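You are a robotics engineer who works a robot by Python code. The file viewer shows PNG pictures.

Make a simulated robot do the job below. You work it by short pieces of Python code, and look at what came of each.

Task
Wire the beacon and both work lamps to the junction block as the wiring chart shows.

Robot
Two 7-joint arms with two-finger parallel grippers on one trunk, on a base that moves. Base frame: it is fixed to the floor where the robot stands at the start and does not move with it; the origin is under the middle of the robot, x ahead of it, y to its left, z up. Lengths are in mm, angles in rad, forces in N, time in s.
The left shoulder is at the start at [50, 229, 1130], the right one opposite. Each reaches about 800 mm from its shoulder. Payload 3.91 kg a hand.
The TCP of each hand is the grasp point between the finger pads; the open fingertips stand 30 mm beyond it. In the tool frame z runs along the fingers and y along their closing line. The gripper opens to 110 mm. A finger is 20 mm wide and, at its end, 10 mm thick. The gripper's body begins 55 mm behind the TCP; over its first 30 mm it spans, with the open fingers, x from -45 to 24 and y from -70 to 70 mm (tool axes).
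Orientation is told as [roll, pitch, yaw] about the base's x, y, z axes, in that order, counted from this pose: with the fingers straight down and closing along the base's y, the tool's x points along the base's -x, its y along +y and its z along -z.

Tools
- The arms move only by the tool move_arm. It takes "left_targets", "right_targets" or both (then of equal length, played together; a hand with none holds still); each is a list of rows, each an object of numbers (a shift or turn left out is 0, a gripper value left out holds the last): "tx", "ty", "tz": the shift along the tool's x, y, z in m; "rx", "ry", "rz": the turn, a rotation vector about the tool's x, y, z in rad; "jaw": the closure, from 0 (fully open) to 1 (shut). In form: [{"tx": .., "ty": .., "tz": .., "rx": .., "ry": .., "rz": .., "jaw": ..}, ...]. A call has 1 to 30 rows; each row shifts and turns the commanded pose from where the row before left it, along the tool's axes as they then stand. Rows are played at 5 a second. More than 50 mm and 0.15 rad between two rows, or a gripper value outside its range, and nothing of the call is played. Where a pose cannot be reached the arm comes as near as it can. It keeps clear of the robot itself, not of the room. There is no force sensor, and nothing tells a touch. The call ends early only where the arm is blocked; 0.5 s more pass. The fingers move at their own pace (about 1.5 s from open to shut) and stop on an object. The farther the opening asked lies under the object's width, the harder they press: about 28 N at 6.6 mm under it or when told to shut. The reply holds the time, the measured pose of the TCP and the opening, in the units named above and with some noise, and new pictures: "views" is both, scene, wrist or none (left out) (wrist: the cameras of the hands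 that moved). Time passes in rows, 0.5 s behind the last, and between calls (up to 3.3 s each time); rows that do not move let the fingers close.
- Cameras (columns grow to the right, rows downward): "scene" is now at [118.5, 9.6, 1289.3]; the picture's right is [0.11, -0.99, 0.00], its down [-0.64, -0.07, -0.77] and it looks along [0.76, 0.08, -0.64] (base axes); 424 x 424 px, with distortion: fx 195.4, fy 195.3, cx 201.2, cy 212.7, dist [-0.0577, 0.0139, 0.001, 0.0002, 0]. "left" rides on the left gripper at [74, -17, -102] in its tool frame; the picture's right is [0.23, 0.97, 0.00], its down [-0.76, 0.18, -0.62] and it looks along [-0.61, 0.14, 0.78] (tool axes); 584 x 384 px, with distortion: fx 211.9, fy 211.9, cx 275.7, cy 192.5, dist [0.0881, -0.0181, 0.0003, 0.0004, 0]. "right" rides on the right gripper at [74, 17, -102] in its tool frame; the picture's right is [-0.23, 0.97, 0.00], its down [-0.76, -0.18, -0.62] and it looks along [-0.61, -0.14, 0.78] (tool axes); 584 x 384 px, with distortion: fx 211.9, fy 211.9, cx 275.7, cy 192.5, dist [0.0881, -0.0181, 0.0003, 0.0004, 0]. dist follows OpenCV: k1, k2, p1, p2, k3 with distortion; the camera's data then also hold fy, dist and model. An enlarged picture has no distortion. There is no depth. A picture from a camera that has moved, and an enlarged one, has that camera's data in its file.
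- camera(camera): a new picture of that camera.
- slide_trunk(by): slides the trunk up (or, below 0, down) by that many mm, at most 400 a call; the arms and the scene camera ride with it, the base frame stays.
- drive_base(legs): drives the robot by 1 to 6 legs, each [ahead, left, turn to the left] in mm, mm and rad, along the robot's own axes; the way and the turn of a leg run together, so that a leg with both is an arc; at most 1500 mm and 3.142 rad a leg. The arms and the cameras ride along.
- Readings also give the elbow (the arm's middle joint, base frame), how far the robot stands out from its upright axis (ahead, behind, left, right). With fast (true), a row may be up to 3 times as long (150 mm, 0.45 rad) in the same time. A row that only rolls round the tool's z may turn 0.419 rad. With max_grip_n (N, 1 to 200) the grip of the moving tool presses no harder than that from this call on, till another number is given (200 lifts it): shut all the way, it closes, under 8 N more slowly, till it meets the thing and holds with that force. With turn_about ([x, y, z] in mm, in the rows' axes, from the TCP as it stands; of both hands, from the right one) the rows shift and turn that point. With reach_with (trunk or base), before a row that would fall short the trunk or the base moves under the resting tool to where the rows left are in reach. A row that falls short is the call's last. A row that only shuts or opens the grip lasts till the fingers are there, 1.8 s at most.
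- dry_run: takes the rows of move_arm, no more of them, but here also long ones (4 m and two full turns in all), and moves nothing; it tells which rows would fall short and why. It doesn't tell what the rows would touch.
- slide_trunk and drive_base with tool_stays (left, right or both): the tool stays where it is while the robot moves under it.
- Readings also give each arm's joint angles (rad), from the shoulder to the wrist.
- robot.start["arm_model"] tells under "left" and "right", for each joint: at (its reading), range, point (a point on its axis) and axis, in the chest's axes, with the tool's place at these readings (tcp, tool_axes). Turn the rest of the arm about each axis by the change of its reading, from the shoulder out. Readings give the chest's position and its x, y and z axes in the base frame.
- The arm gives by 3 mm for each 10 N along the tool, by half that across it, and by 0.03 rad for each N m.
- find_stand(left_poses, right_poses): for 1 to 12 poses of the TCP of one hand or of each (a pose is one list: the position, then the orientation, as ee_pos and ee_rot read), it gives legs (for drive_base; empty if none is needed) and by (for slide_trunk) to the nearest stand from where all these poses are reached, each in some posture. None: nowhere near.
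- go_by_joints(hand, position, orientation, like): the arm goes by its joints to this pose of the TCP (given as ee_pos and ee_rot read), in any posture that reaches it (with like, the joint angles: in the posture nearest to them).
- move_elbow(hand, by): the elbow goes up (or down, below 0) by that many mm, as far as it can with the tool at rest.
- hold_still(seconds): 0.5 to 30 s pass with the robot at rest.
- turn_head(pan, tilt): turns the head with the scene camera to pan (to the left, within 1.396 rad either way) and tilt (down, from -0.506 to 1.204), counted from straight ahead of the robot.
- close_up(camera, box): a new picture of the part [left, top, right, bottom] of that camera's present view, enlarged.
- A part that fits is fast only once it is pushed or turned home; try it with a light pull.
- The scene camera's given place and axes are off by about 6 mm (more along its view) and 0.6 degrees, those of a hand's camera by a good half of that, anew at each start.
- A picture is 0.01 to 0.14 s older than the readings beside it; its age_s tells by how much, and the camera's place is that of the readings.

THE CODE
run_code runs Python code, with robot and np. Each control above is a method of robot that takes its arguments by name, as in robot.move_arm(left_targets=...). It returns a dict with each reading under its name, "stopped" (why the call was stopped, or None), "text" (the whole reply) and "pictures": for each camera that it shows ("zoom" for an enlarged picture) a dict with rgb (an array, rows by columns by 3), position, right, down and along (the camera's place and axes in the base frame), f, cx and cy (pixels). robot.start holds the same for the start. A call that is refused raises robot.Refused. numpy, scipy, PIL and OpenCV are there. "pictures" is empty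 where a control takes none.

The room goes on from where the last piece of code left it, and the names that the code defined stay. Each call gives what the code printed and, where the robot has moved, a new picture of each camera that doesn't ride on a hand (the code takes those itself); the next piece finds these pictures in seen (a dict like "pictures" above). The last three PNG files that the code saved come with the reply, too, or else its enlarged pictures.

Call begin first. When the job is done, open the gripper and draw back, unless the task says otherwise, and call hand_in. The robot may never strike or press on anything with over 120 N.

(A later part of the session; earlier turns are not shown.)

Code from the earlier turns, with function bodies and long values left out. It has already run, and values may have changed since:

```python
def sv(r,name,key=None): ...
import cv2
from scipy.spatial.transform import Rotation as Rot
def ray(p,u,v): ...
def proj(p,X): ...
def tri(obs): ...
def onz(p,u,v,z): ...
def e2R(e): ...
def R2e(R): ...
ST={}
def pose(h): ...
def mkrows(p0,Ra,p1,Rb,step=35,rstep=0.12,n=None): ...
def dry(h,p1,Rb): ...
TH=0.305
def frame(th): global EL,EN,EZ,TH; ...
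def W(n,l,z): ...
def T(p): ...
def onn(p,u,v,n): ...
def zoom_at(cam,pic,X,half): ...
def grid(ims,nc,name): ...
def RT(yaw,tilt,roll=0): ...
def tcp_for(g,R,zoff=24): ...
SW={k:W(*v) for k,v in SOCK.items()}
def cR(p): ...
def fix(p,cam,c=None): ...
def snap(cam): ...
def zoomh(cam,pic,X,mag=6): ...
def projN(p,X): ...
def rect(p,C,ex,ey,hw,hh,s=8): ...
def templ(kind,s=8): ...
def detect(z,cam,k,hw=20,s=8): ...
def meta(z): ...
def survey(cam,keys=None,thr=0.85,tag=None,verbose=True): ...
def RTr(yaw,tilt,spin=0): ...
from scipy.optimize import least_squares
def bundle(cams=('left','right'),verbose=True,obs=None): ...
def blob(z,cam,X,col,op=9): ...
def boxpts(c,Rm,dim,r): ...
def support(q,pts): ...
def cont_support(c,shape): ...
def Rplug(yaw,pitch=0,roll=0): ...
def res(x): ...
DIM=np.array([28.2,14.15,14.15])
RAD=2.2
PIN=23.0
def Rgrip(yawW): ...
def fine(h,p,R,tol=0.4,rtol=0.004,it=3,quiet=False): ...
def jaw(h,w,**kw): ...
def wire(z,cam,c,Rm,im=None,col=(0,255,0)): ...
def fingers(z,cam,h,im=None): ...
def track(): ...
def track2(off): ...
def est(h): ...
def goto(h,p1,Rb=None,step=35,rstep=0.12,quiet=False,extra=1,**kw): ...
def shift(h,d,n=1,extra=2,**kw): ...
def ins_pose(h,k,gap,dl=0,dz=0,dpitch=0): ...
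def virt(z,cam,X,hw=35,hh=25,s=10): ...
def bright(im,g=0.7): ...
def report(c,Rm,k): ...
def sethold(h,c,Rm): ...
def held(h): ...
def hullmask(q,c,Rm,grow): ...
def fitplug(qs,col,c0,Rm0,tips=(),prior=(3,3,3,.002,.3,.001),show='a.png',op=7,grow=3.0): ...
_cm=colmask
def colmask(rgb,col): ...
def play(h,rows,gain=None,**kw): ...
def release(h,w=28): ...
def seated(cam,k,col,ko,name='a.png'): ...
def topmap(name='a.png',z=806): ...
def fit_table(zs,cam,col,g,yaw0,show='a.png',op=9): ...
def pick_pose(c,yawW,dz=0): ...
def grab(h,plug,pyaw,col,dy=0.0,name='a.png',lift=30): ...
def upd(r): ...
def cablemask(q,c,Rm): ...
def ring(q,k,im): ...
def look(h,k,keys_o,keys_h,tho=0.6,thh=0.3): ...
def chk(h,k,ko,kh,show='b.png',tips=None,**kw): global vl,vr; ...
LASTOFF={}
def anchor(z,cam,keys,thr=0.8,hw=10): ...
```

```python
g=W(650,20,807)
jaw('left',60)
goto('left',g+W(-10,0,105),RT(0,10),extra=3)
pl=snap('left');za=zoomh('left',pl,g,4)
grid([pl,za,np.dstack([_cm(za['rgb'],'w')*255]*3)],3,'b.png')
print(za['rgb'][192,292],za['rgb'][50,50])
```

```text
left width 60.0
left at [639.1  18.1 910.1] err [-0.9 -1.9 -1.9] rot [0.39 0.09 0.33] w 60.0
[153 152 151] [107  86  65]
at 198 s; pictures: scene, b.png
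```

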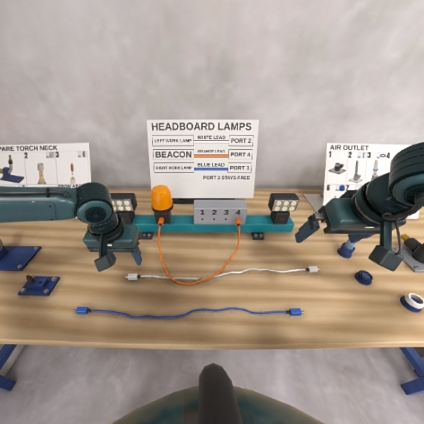

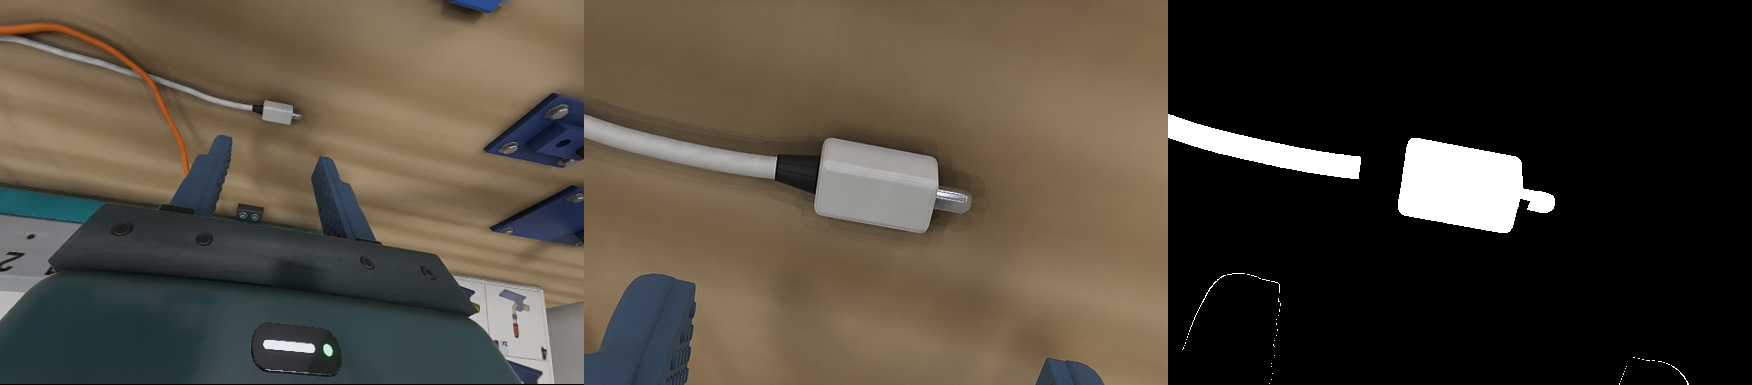

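```python
plug,pyaw=fit_table([za],'left','w',g,TH+np.radians(90),op=35)
def hover(h,plug,pyaw,name='b.png',w=36):
    jaw(h,w)
    p,R=pick_pose(plug,pyaw,70);dry(h,p,R)
    r=goto(h,p,R)
    if r.get('stopped'): return
    p,R=pick_pose(plug,pyaw,20);goto(h,p,R,step=15);goto(h,p,R,extra=2)
    pl=snap(h);zb=zoomh(h,pl,plug+[0,0,6],3.5)
    grid([pl,fingers(zb,h,h,wire(zb,h,plug,Rplug(pyaw)))],2,name)
hover('left',plug,pyaw)
```

```text
plug [649.421  19.9   807.   ] yaw 92.3 rms 0.38
left width 35.6
every row is in reach
left at [650.5   5.1 903.2] err [0.5 1.7 1.6] rot [-0.15 -0.29 -0.25] w 35.6
left at [651.2   4.1 848.8] err [ 1.1  0.7 -2.8] rot [-0.16 -0.15  0.42] w 35.6
left at [649.5   2.6 852. ] err [-0.6 -0.8  0.4] rot [-0.17  0.28 -0.26] w 35.6
at 204 s; pictures: scene, a.png, b.png
```

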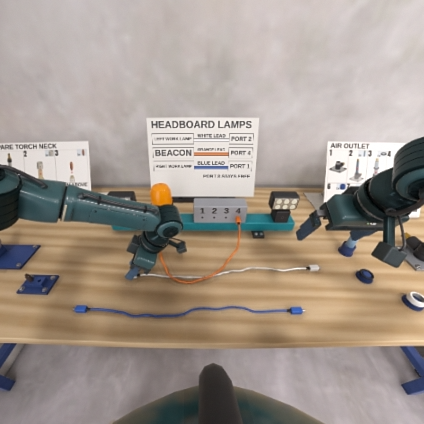

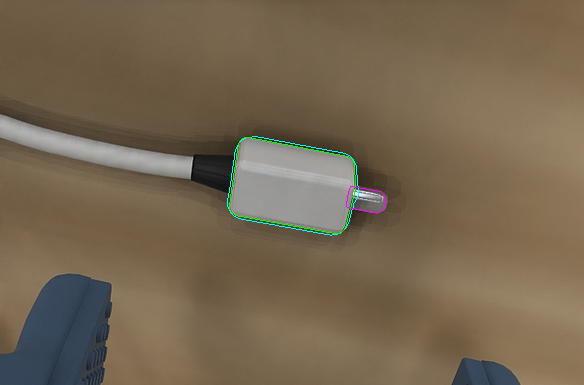

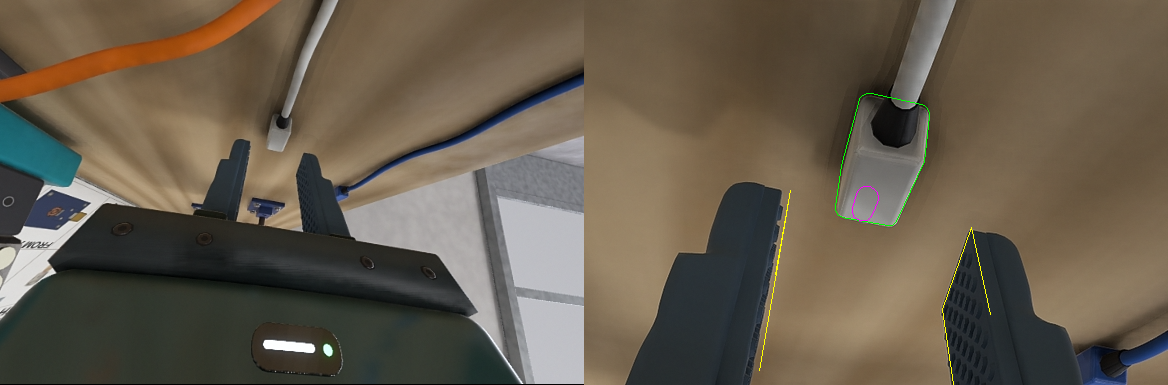

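```python
YC={'right':-0.8,'left':-0.2}
grab('left',plug,pyaw,'w',dy=0.5,lift=20)
p,R=est('left')
goto('left',p+W(-60,0,15),R,step=8)
goto('left',p+W(-130,10,25),RT(110,35),step=8)
s=topmap('b.png')
```

```text
left at [651.3   3.8 830.8] err [ 1.7  0.4 -0.8] rot [-0.21 -0.2  -0.13] w 35.6
left width 21.9
left width 12.9
left at [650.4   2.6 852.9] err [ 0.4 -0.9  1.5] rot [ 0.36 -0.12 -0.21] w 12.9
left at [589.1   2.6 868. ] err [-1.  -0.5  1.1] rot [0.17 0.15 0.25] w 12.9
!! left hand out of reach, approached as far as the arm can row 3 (row 3: joint 6, 7 at its end (1 is at the shoulder); short by 9.0 mm and 0.035 rad)
STOPPED: short
pose off by [56.658 -8.061 -8.788] short
left at [576.8   5.1 868.1] err [56.7 -8.1 -8.8] rot [ -0.02   0.38 -14.07] w 12.9
at 212 s; pictures: scene, a.png, b.png
```

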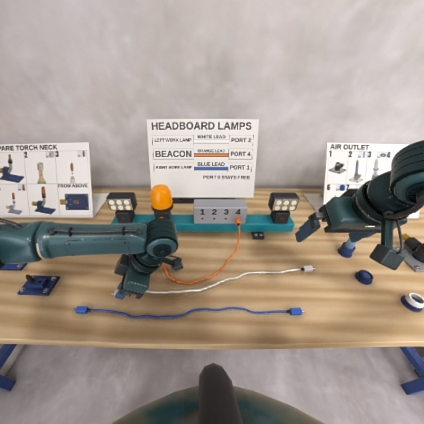

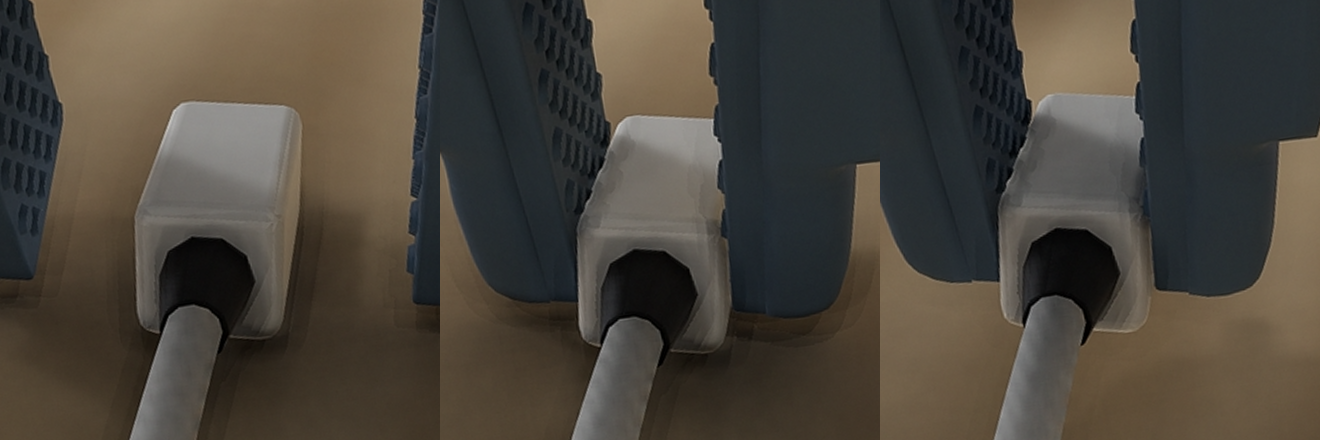

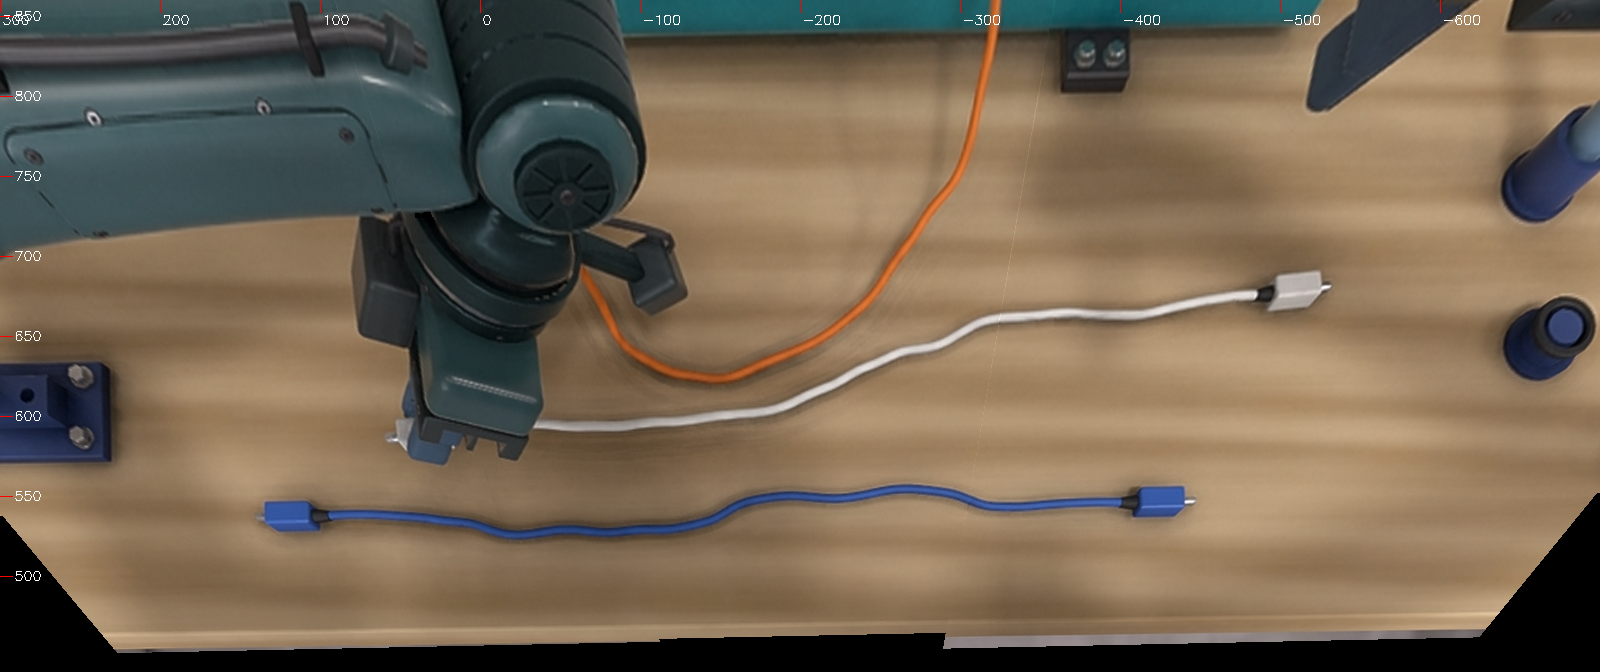

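```python
p,R=est('left')
goto('left',p+W(10,10,60),RT(80,35),step=10)
goto('left',W(620,70,990),RT(55,35),step=10,rstep=0.06)
p1,R1=ins_pose('left','LL',70,dz=70)
goto('left',p1,R1,step=10,rstep=0.07)
p1,R1=ins_pose('left','LL',50,dz=0)
goto('left',p1,R1,step=10)
p1,R1=ins_pose('left','LL',25)
goto('left',p1,R1,step=8)
s=topmap('b.png')
dry('right',W(665,-170,990),RT(42,35))
dry('right',W(725,-65,925),RT(42,35))
```

```text
left at [584.8  16.1 928.5] err [-2.   1.   0.4] rot [0.08 0.08 0.03] w 12.9
left at [619.9  70.  989.3] err [-0.1 -0.  -0.7] rot [-0.17 -0.45  0.05] w 12.9
left at [724.3  91.3 970.7] err [-1.4 -0.1  0.5] rot [ 0.1  -0.01  0.04] w 12.9
left at [744.4  91.3 900.4] err [-1.3 -0.1  0.2] rot [ 0.1  -0.01  0.04] w 12.9
left at [771.2  91.6 901.5] err [0.5 0.2 1.3] rot [ 0.1  -0.01  0.04] w 12.9
every row is in reach
every row is in reach
at 224 s; pictures: scene, b.png
```

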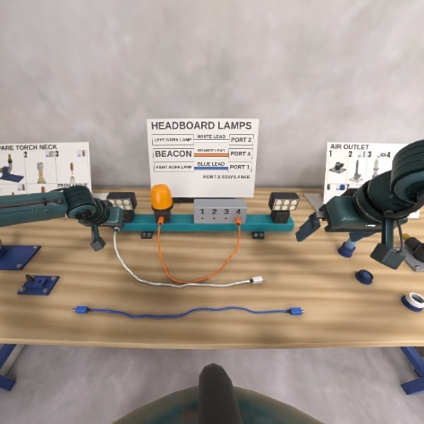

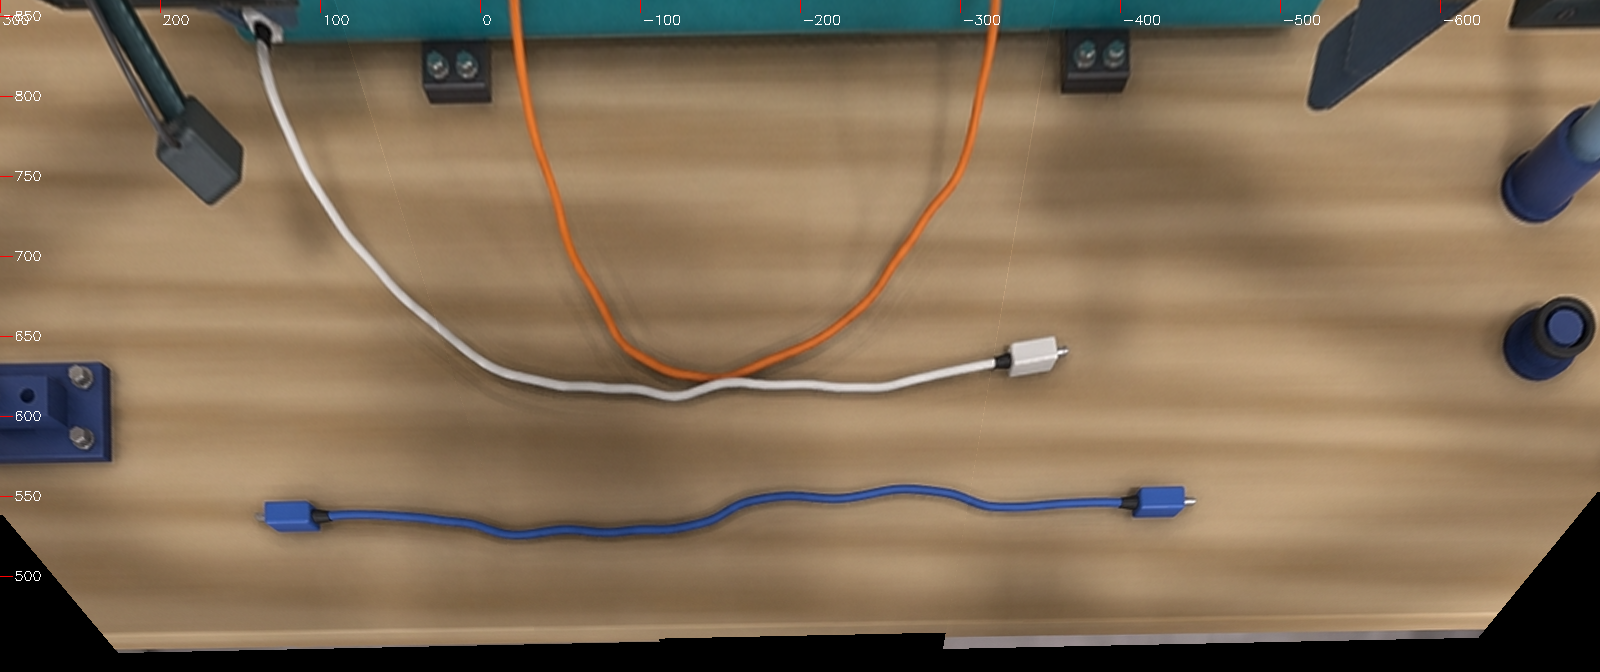

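```python
goto('right',W(640,-250,1010),RT(30,35))
goto('right',W(670,-150,990),RT(44,35))
goto('right',W(735,-62,928),RT(44,35),step=20,extra=3)
pr=snap('right');pl=snap('left');grid([pl,pr],2,'a.png')
vl,vr,c,Rm=look('left','LL',['LL'],['LL'])
grid([bright(vl['rgb']),bright(vr['rgb']),np.dstack([colmask(vl['rgb'],'w')*255]*3),np.dstack([colmask(vr['rgb'],'w')*255]*3)],2,'b.png')
for q in (vl,vr):
    u,v=proj(q,c-Rm[:,0]*13+[0,0,5.5]).astype(int);print(q['rgb'][v,u])
```

```text
right at [ 641.2 -250.4 1009.9] err [ 1.2 -0.4 -0.1] rot [-0.01 -0.08 -0.03] w 110.2
right at [ 669.9 -151.1  989.8] err [-0.1 -1.1 -0.2] rot [0.06 0.21 0.06] w 110.2
right at [734.5 -63.3 930.2] err [-0.5 -1.3  2.2] rot [-0.1  -0.1   0.05] w 110.2
  anchor right LL 0.94 [-0.    0.98  0.99]
  anchor left LL 0.33 [ 0.    0.2  -0.36]
[24 24 23]
[7 7 9]
at 229 s; pictures: scene, a.png, b.png
```

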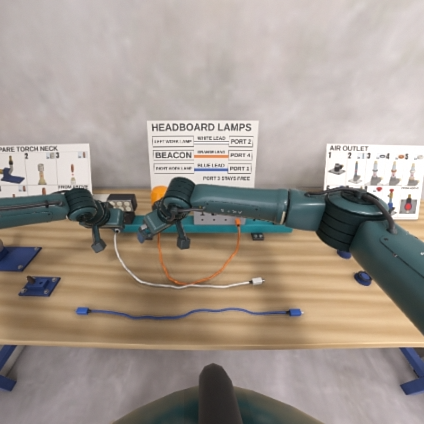

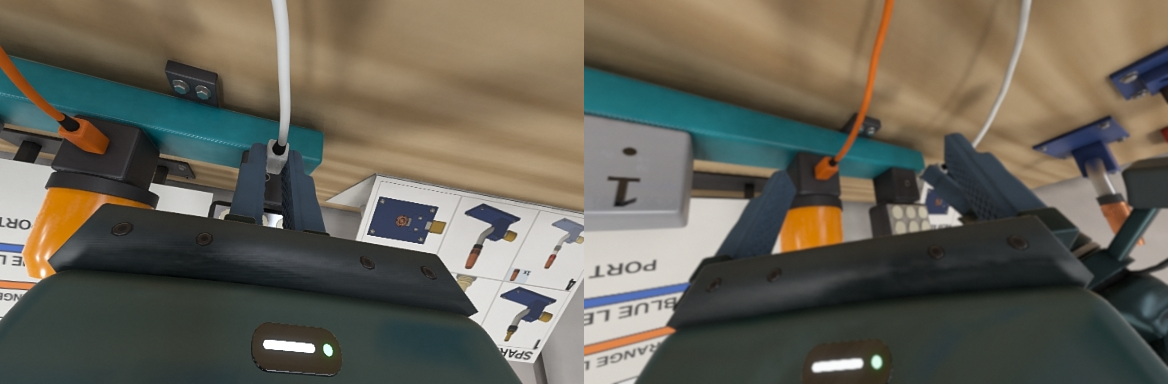

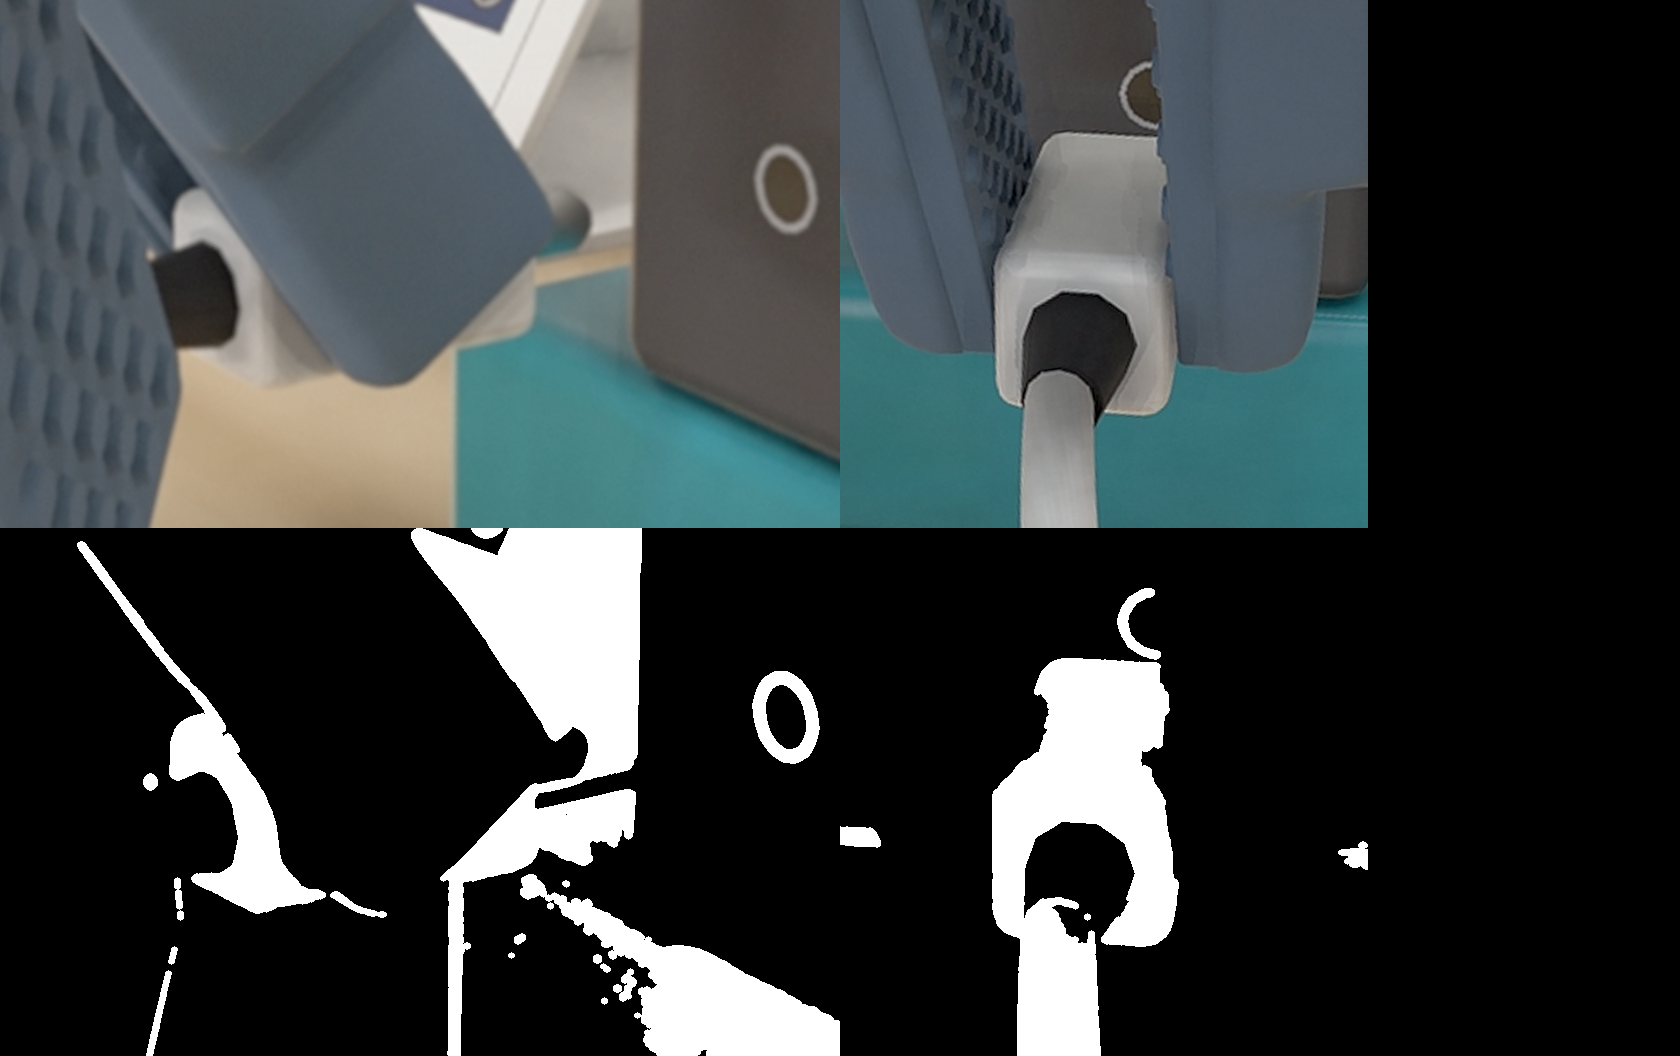

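```python
def _cm(rgb,col):
    f=cv2.GaussianBlur(rgb,(0,0),0.8).astype(np.float32);R_,G_,B_=f[...,0],f[...,1],f[...,2];S_=R_+G_+B_+10
    if col=='o': m=((R_-G_)/S_>0.17)&(R_>50)
    elif col=='b': m=((B_-G_)/S_>0.14)&((B_-R_)/S_>0.2)&(B_>35)
    else: m=((R_-B_)/S_<0.075)&((R_-B_)/S_>-0.03)&((G_-R_)/S_<0.03)&(f.mean(2)>75)
    return cv2.morphologyEx(m.astype(np.uint8),cv2.MORPH_OPEN,np.ones((5,5),np.uint8))
ANG2=np.linspace(0,2*np.pi,360,endpoint=False);DIRS2=np.c_[np.cos(ANG2),np.sin(ANG2)]
def fitpts(qs,pts,c0,Rm0,tips=(),prior=(3,3,3,.002,.3,.001),k=None,show='a.png'):
    def mk(x): return c0+Rm0@x[:3],Rm0@Rot.from_rotvec(x[3:6]).as_matrix()
    def res(x):
        c,Rm=mk(x);out=[]
        for q,P in zip(qs,pts):
            d=(c-q['position'])@q['along'];u,v=projN(q,boxpts(c,Rm,DIM,RAD));s=(np.c_[u,v]@DIRS2.T).max(0)
            out+=list((np.array(P,float)@DIRS2.T-s).max(1)*d/q['f'])
        for q,u,v in tips:
            X=c+Rm[:,0]*(PIN-2.5);d=(X-q['position'])@q['along'];out+=list((proj(q,X)-[u,v])*d/q['f']*1.5)
        return np.r_[out,x/np.array(prior)*0.1]
    sol=least_squares(res,np.zeros(6),x_scale=[1,1,1,.05,.05,.05],loss='soft_l1',f_scale=0.4);c,Rm=mk(sol.x);print('res',sol.fun[:-6].round(1))
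    ims=[]
    for q,P in zip(qs,pts):
        im=wire(q,'none',c,Rm,bright(q['rgb']))
        for a_ in P: cv2.circle(im,(int(a_[0]),int(a_[1])),2,(0,255,255),-1)
        ims.append(ring(q,k,im) if k else im)
    grid(ims,len(ims),show);return c,Rm
Pl=[(173,215),(195,188),(215,362),(262,388),(300,382),(480,345),(535,290)]
Pr=[(x_-840,y_) for x_,y_ in [(1080,131),(1140,134),(1035,160),(995,300),(996,380),(1140,414),(1175,380)]]
c2,Rm2=fitpts([vl,vr],[Pl,Pr],c,Rm,tips=[(vl,561,221)],k='LL');report(c2,Rm2,'LL')
sethold('left',c2,Rm2)
p1,R1=ins_pose('left','LL',10);goto('left',p1,R1,step=4,rstep=0.02,extra=3,gain=0)
c2,Rm2,e=chk('left','LL',['LL'],['LL'],thh=0.2)
```

```text
res [ 0.3  0.1 -0.1 -0.  -0.1  0.2 -0.  -0.  -0.   0.1  0.   0.1  0.3  0.1
 -0.4  0.1]
tip-socket (n,l,z) [-22.71   0.41   1.37] yaw -0.0 pitch-up -0.5 roll 0.1
hold [-1.859  0.118 29.702] 54.5
left at [784.1  93.3 898.9] err [0.7 2.3 0. ] rot [-0.19  0.17  0.11] w 12.9
  anchor right LL 0.94 [0.   1.04 0.82]
  anchor left LL 0.23 [-0.   -0.18 -0.55]
tip-socket (n,l,z) [-10.85   1.01  -0.68] yaw -0.0 pitch-up -0.6 roll 0.0
commanded tip [-10.  -0.   0.] reading-est [0.7 2.3 0. ] w 12.9
at 230 s; pictures: scene, a.png, b.png
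```

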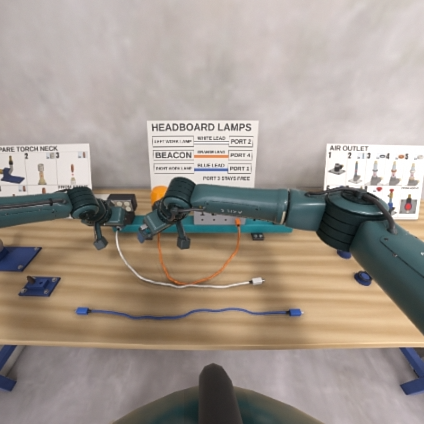

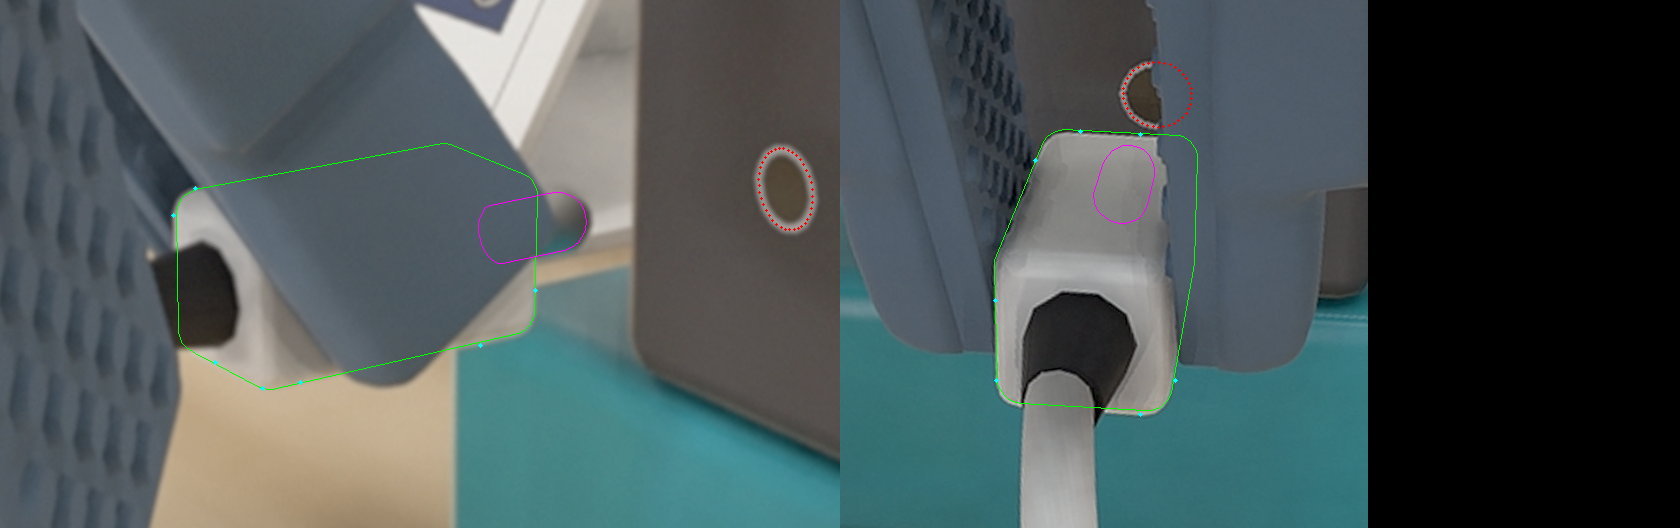

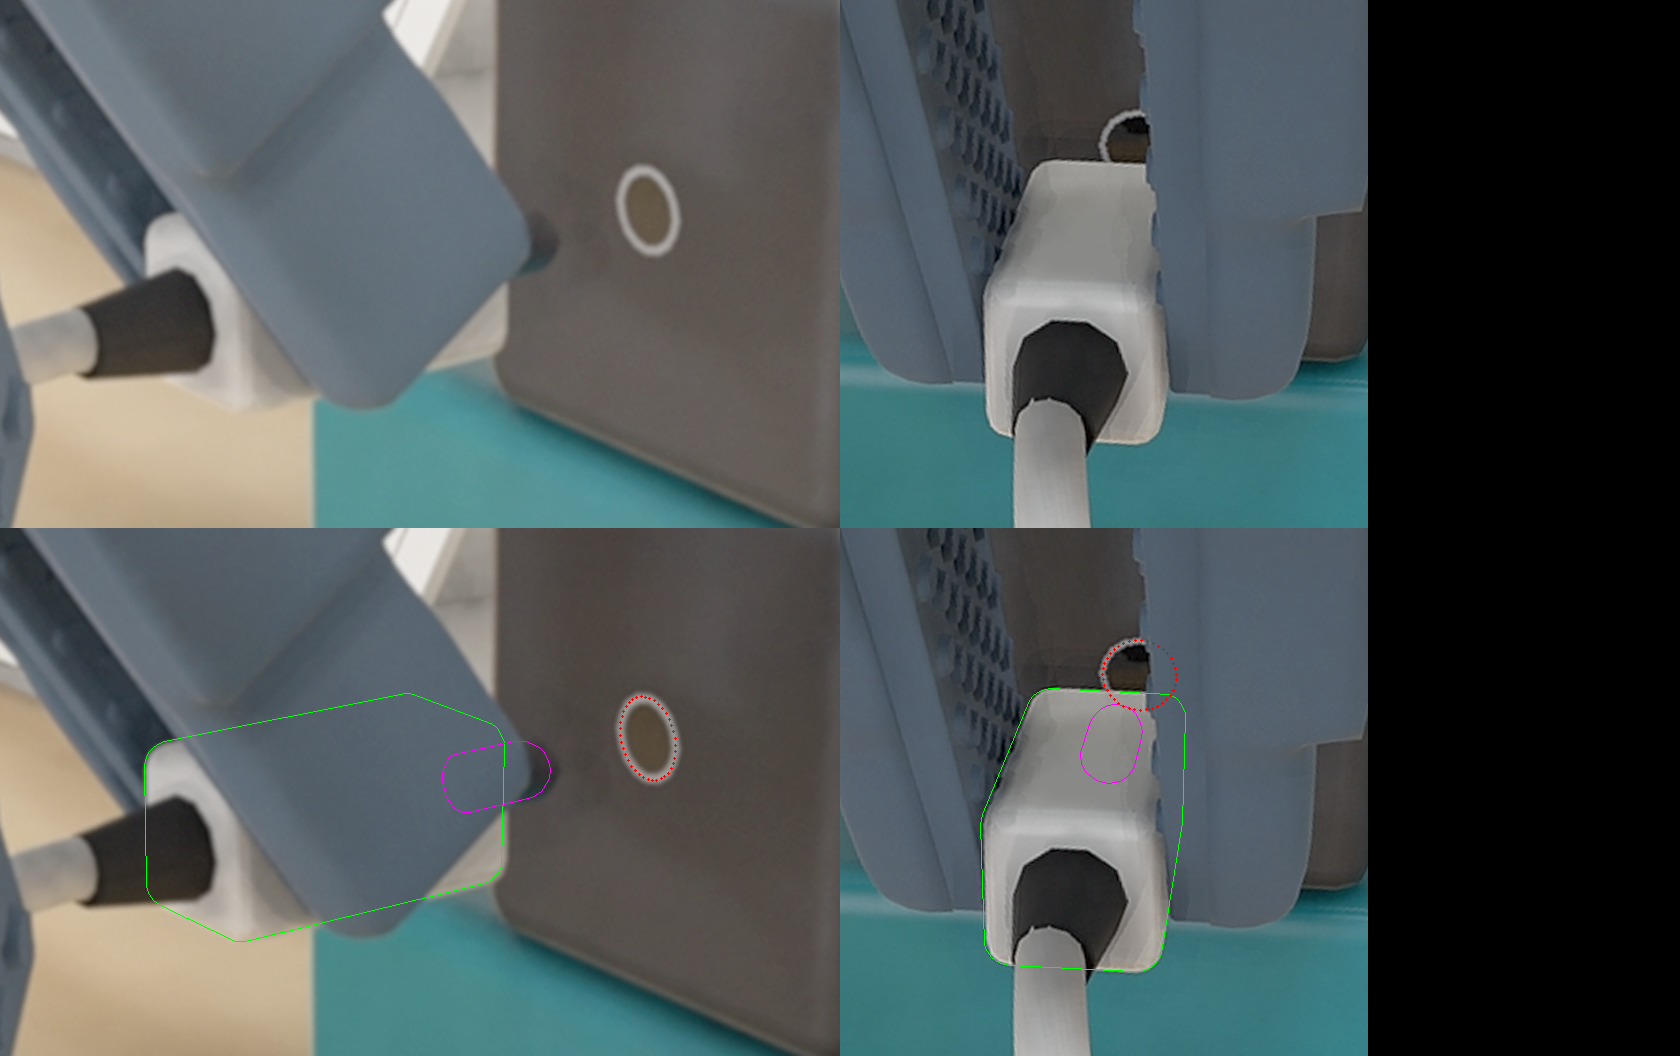

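```python
sethold('left',c2,Rm2)
shift('left',W(5.5,-0.9,0.8),3,gain=0)
c2,Rm2,e=chk('left','LL',['LL'],['LL'],thh=0.12)
```

```text
hold [-0.909  1.129 29.577] 54.0
  anchor right LL 0.92 [-0.    1.04  0.82]
  anchor left LL 0.27 [-0.    1.17 -2.16]
tip-socket (n,l,z) [-6.55 -0.85  4.78] yaw -0.0 pitch-up 6.3 roll 0.0
commanded tip [-5.35  0.11  0.12] reading-est [ 0.2  1.5 -0.4] w 12.9
at 231 s; pictures: scene, b.png
```

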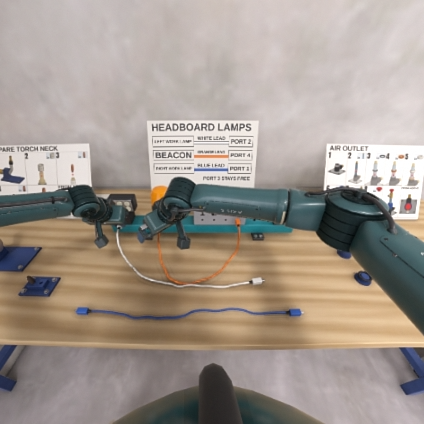

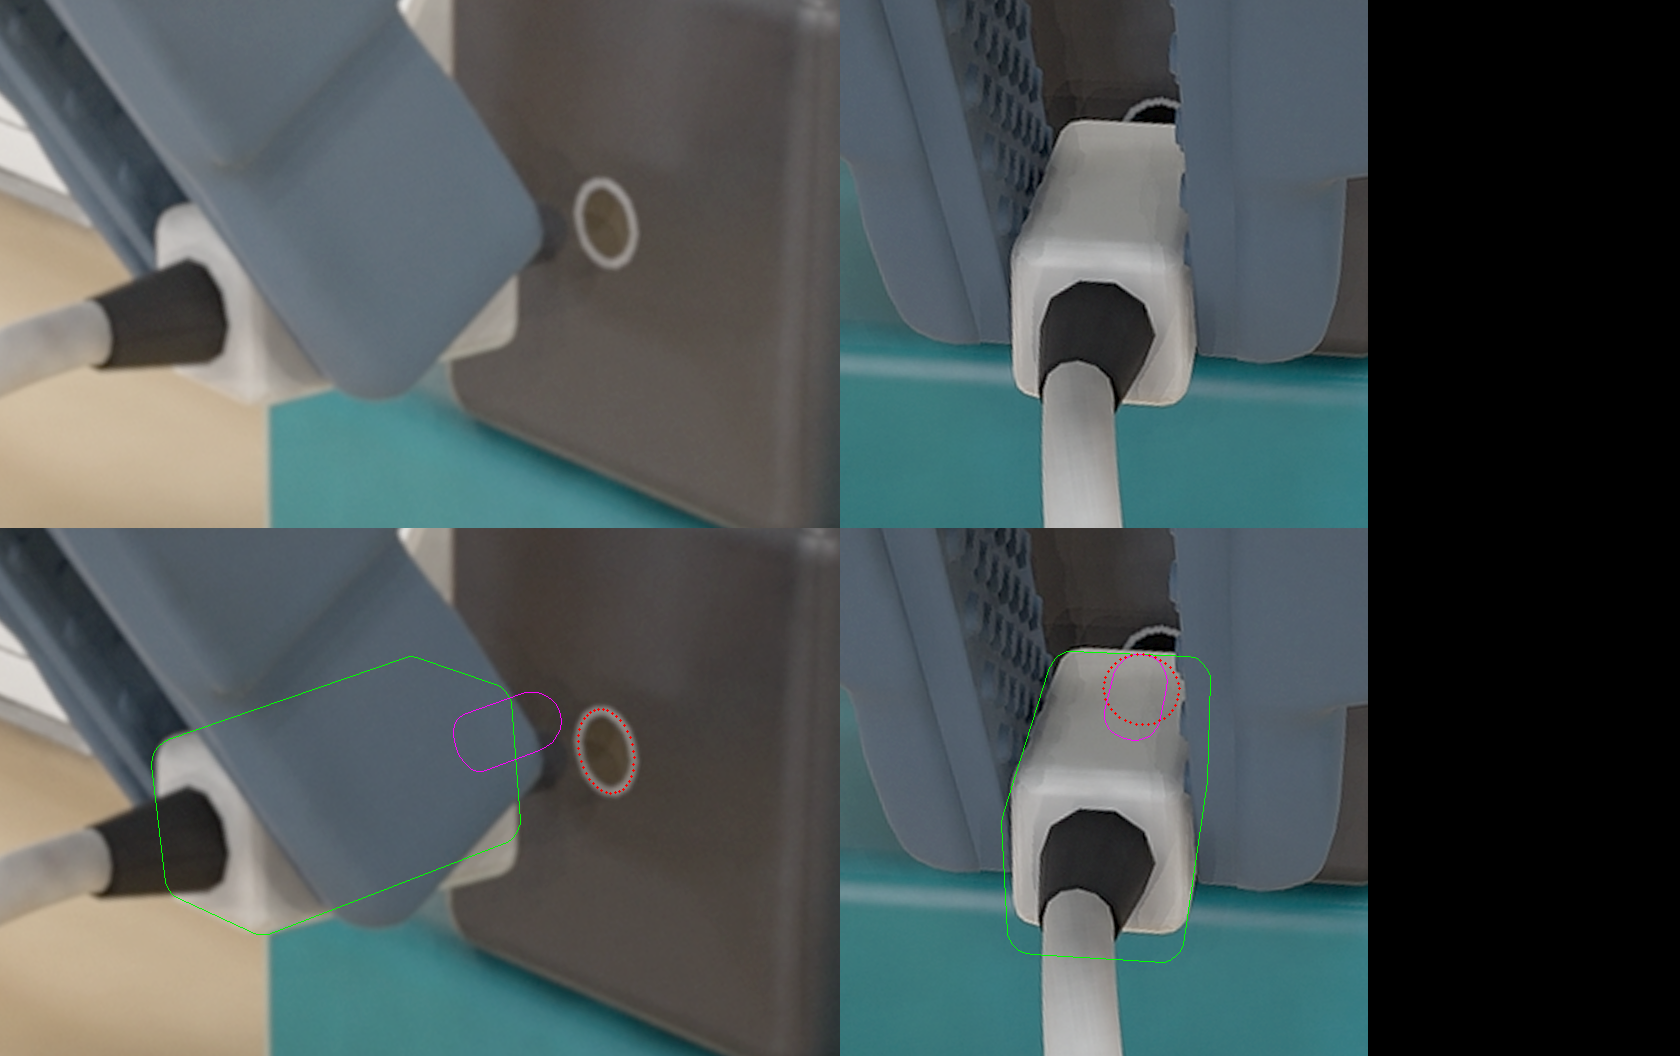

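```python
def reanchor(q,k,u,v):
    q=dict(q);o,d=ray(q,u,v);e=SW[k]-o;q['position']=q['position']+e-d*(e@d);return q
c,Rm=held('left')
u0,v0=proj(vr,SW['LL']);print(u0,v0)
vr2=reanchor(vr,'LL',u0+19,v0-25)
c2,Rm2=fitplug([vl,vr2],'w',c,Rm,tips=[(vl,537,231)],show=None);report(c2,Rm2,'LL')
grid([ring(q,'LL',wire(q,'none',c2,Rm2,bright(q['rgb']))) for q in (vl,vr2)],2,'a.png')
```

```text
300.8929865900427 161.33827874654165
tip-socket (n,l,z) [-4.83  0.81  0.46] yaw -0.1 pitch-up 0.7 roll 0.0
at 231 s; pictures: a.png
```

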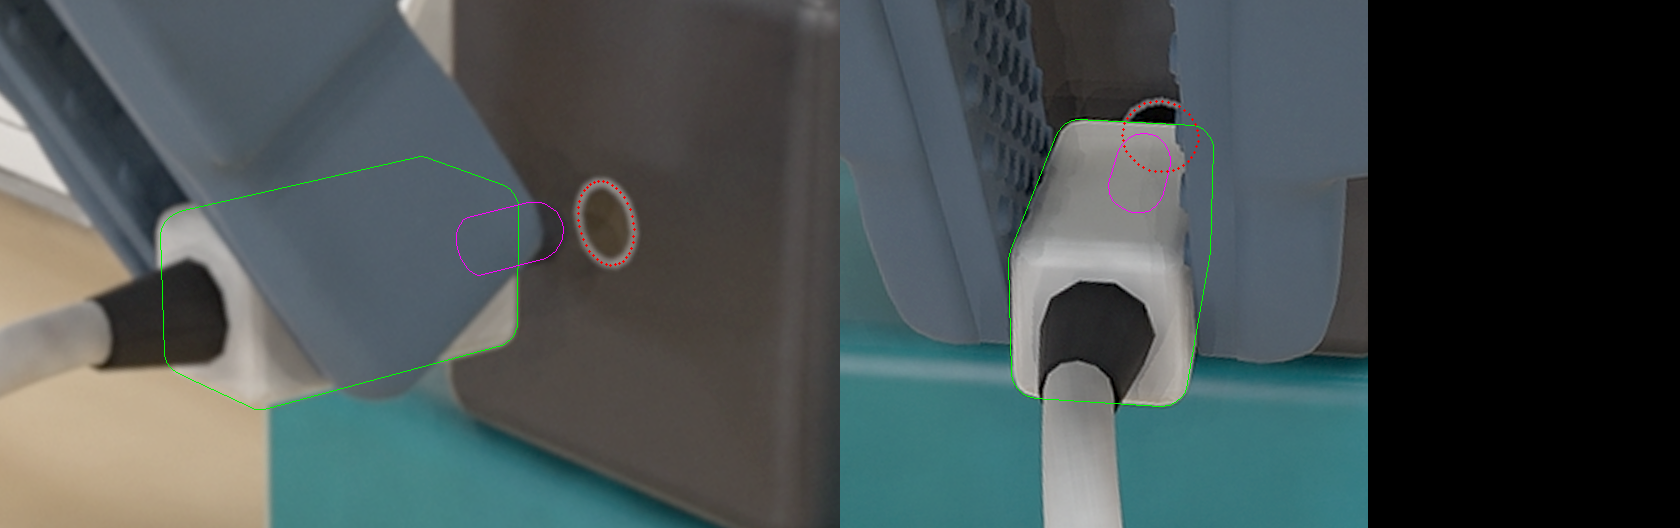

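```python
sethold('left',c2,Rm2)
_=look('left','LL',['LL'],[])
shift('left',W(1.5,-0.8,-0.2),1,extra=1,gain=0)
shift('left',W(7,0,0),5,gain=0)
def peek(h,k,ko=(),kh=()):
    vl,vr,c,Rm=look(h,k,list(ko),list(kh))
    print('commanded tip',T(c+Rm[:,0]*PIN-SW[k]).round(2),'reading-est',T(pose(h)[0]-est(h)[0]).round(1),'w',ST[h+'_gripper_width'])
    o='left' if h=='right' else 'right'
    v=virt(vl,'none',SW[k]-EN*12,32,20,12)
    return [ring(v,k,bright(v['rgb'])),bright(vr['rgb'])]
ims=peek('left','LL')
shift('left',W(5,0,0),4,gain=0)
ims+=peek('left','LL');grid(ims,2,'a.png')
```

```text
hold [-1.236  1.849 30.016] 55.2
  anchor right LL 0.93 [-0.    1.01  0.83]
  (last anchor reused for left )
  (last anchor reused for right )
commanded tip [3.67 0.01 0.26] reading-est [-1.2  2.2 -0.5] w 12.9
  (last anchor reused for right )
commanded tip [8.67 0.01 0.26] reading-est [-4.   2.6 -0.6] w 12.9
at 235 s; pictures: scene, a.png
```

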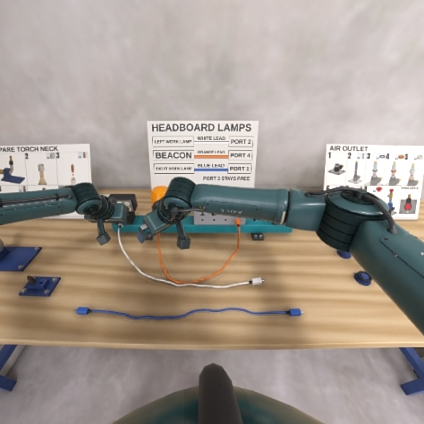

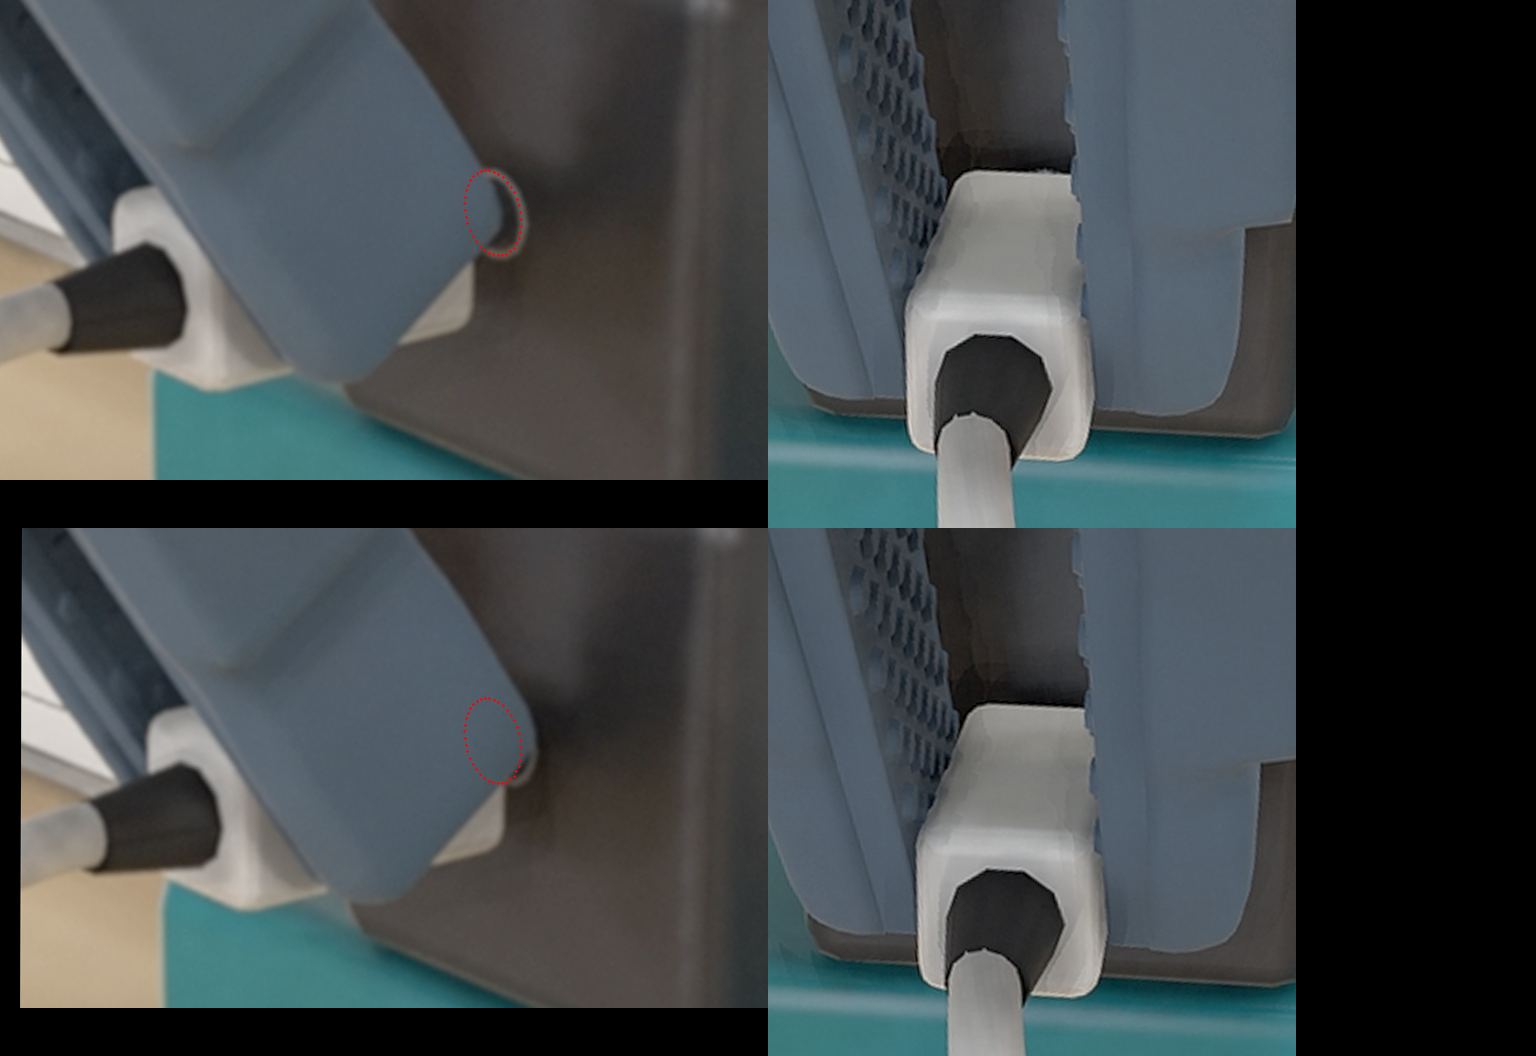

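```python
shift('left',W(4,0,0),4,gain=0);ims=peek('left','LL')
shift('left',W(2,0,0),2,gain=0);ims+=peek('left','LL')
shift('left',W(-7.7,0,0),5,gain=0);ims+=peek('left','LL');grid(ims,2,'a.png')
```

```text
(last anchor reused for right )
commanded tip [12.67  0.01  0.26] reading-est [-5.2  1.7  0.1] w 12.9
  (last anchor reused for right )
commanded tip [14.67  0.01  0.26] reading-est [-4.6  2.6 -0.1] w 12.9
commanded tip [6.97 0.01 0.26] reading-est [ 2.9  2.6 -0.4] w 12.9
at 238 s; pictures: scene, a.png
```

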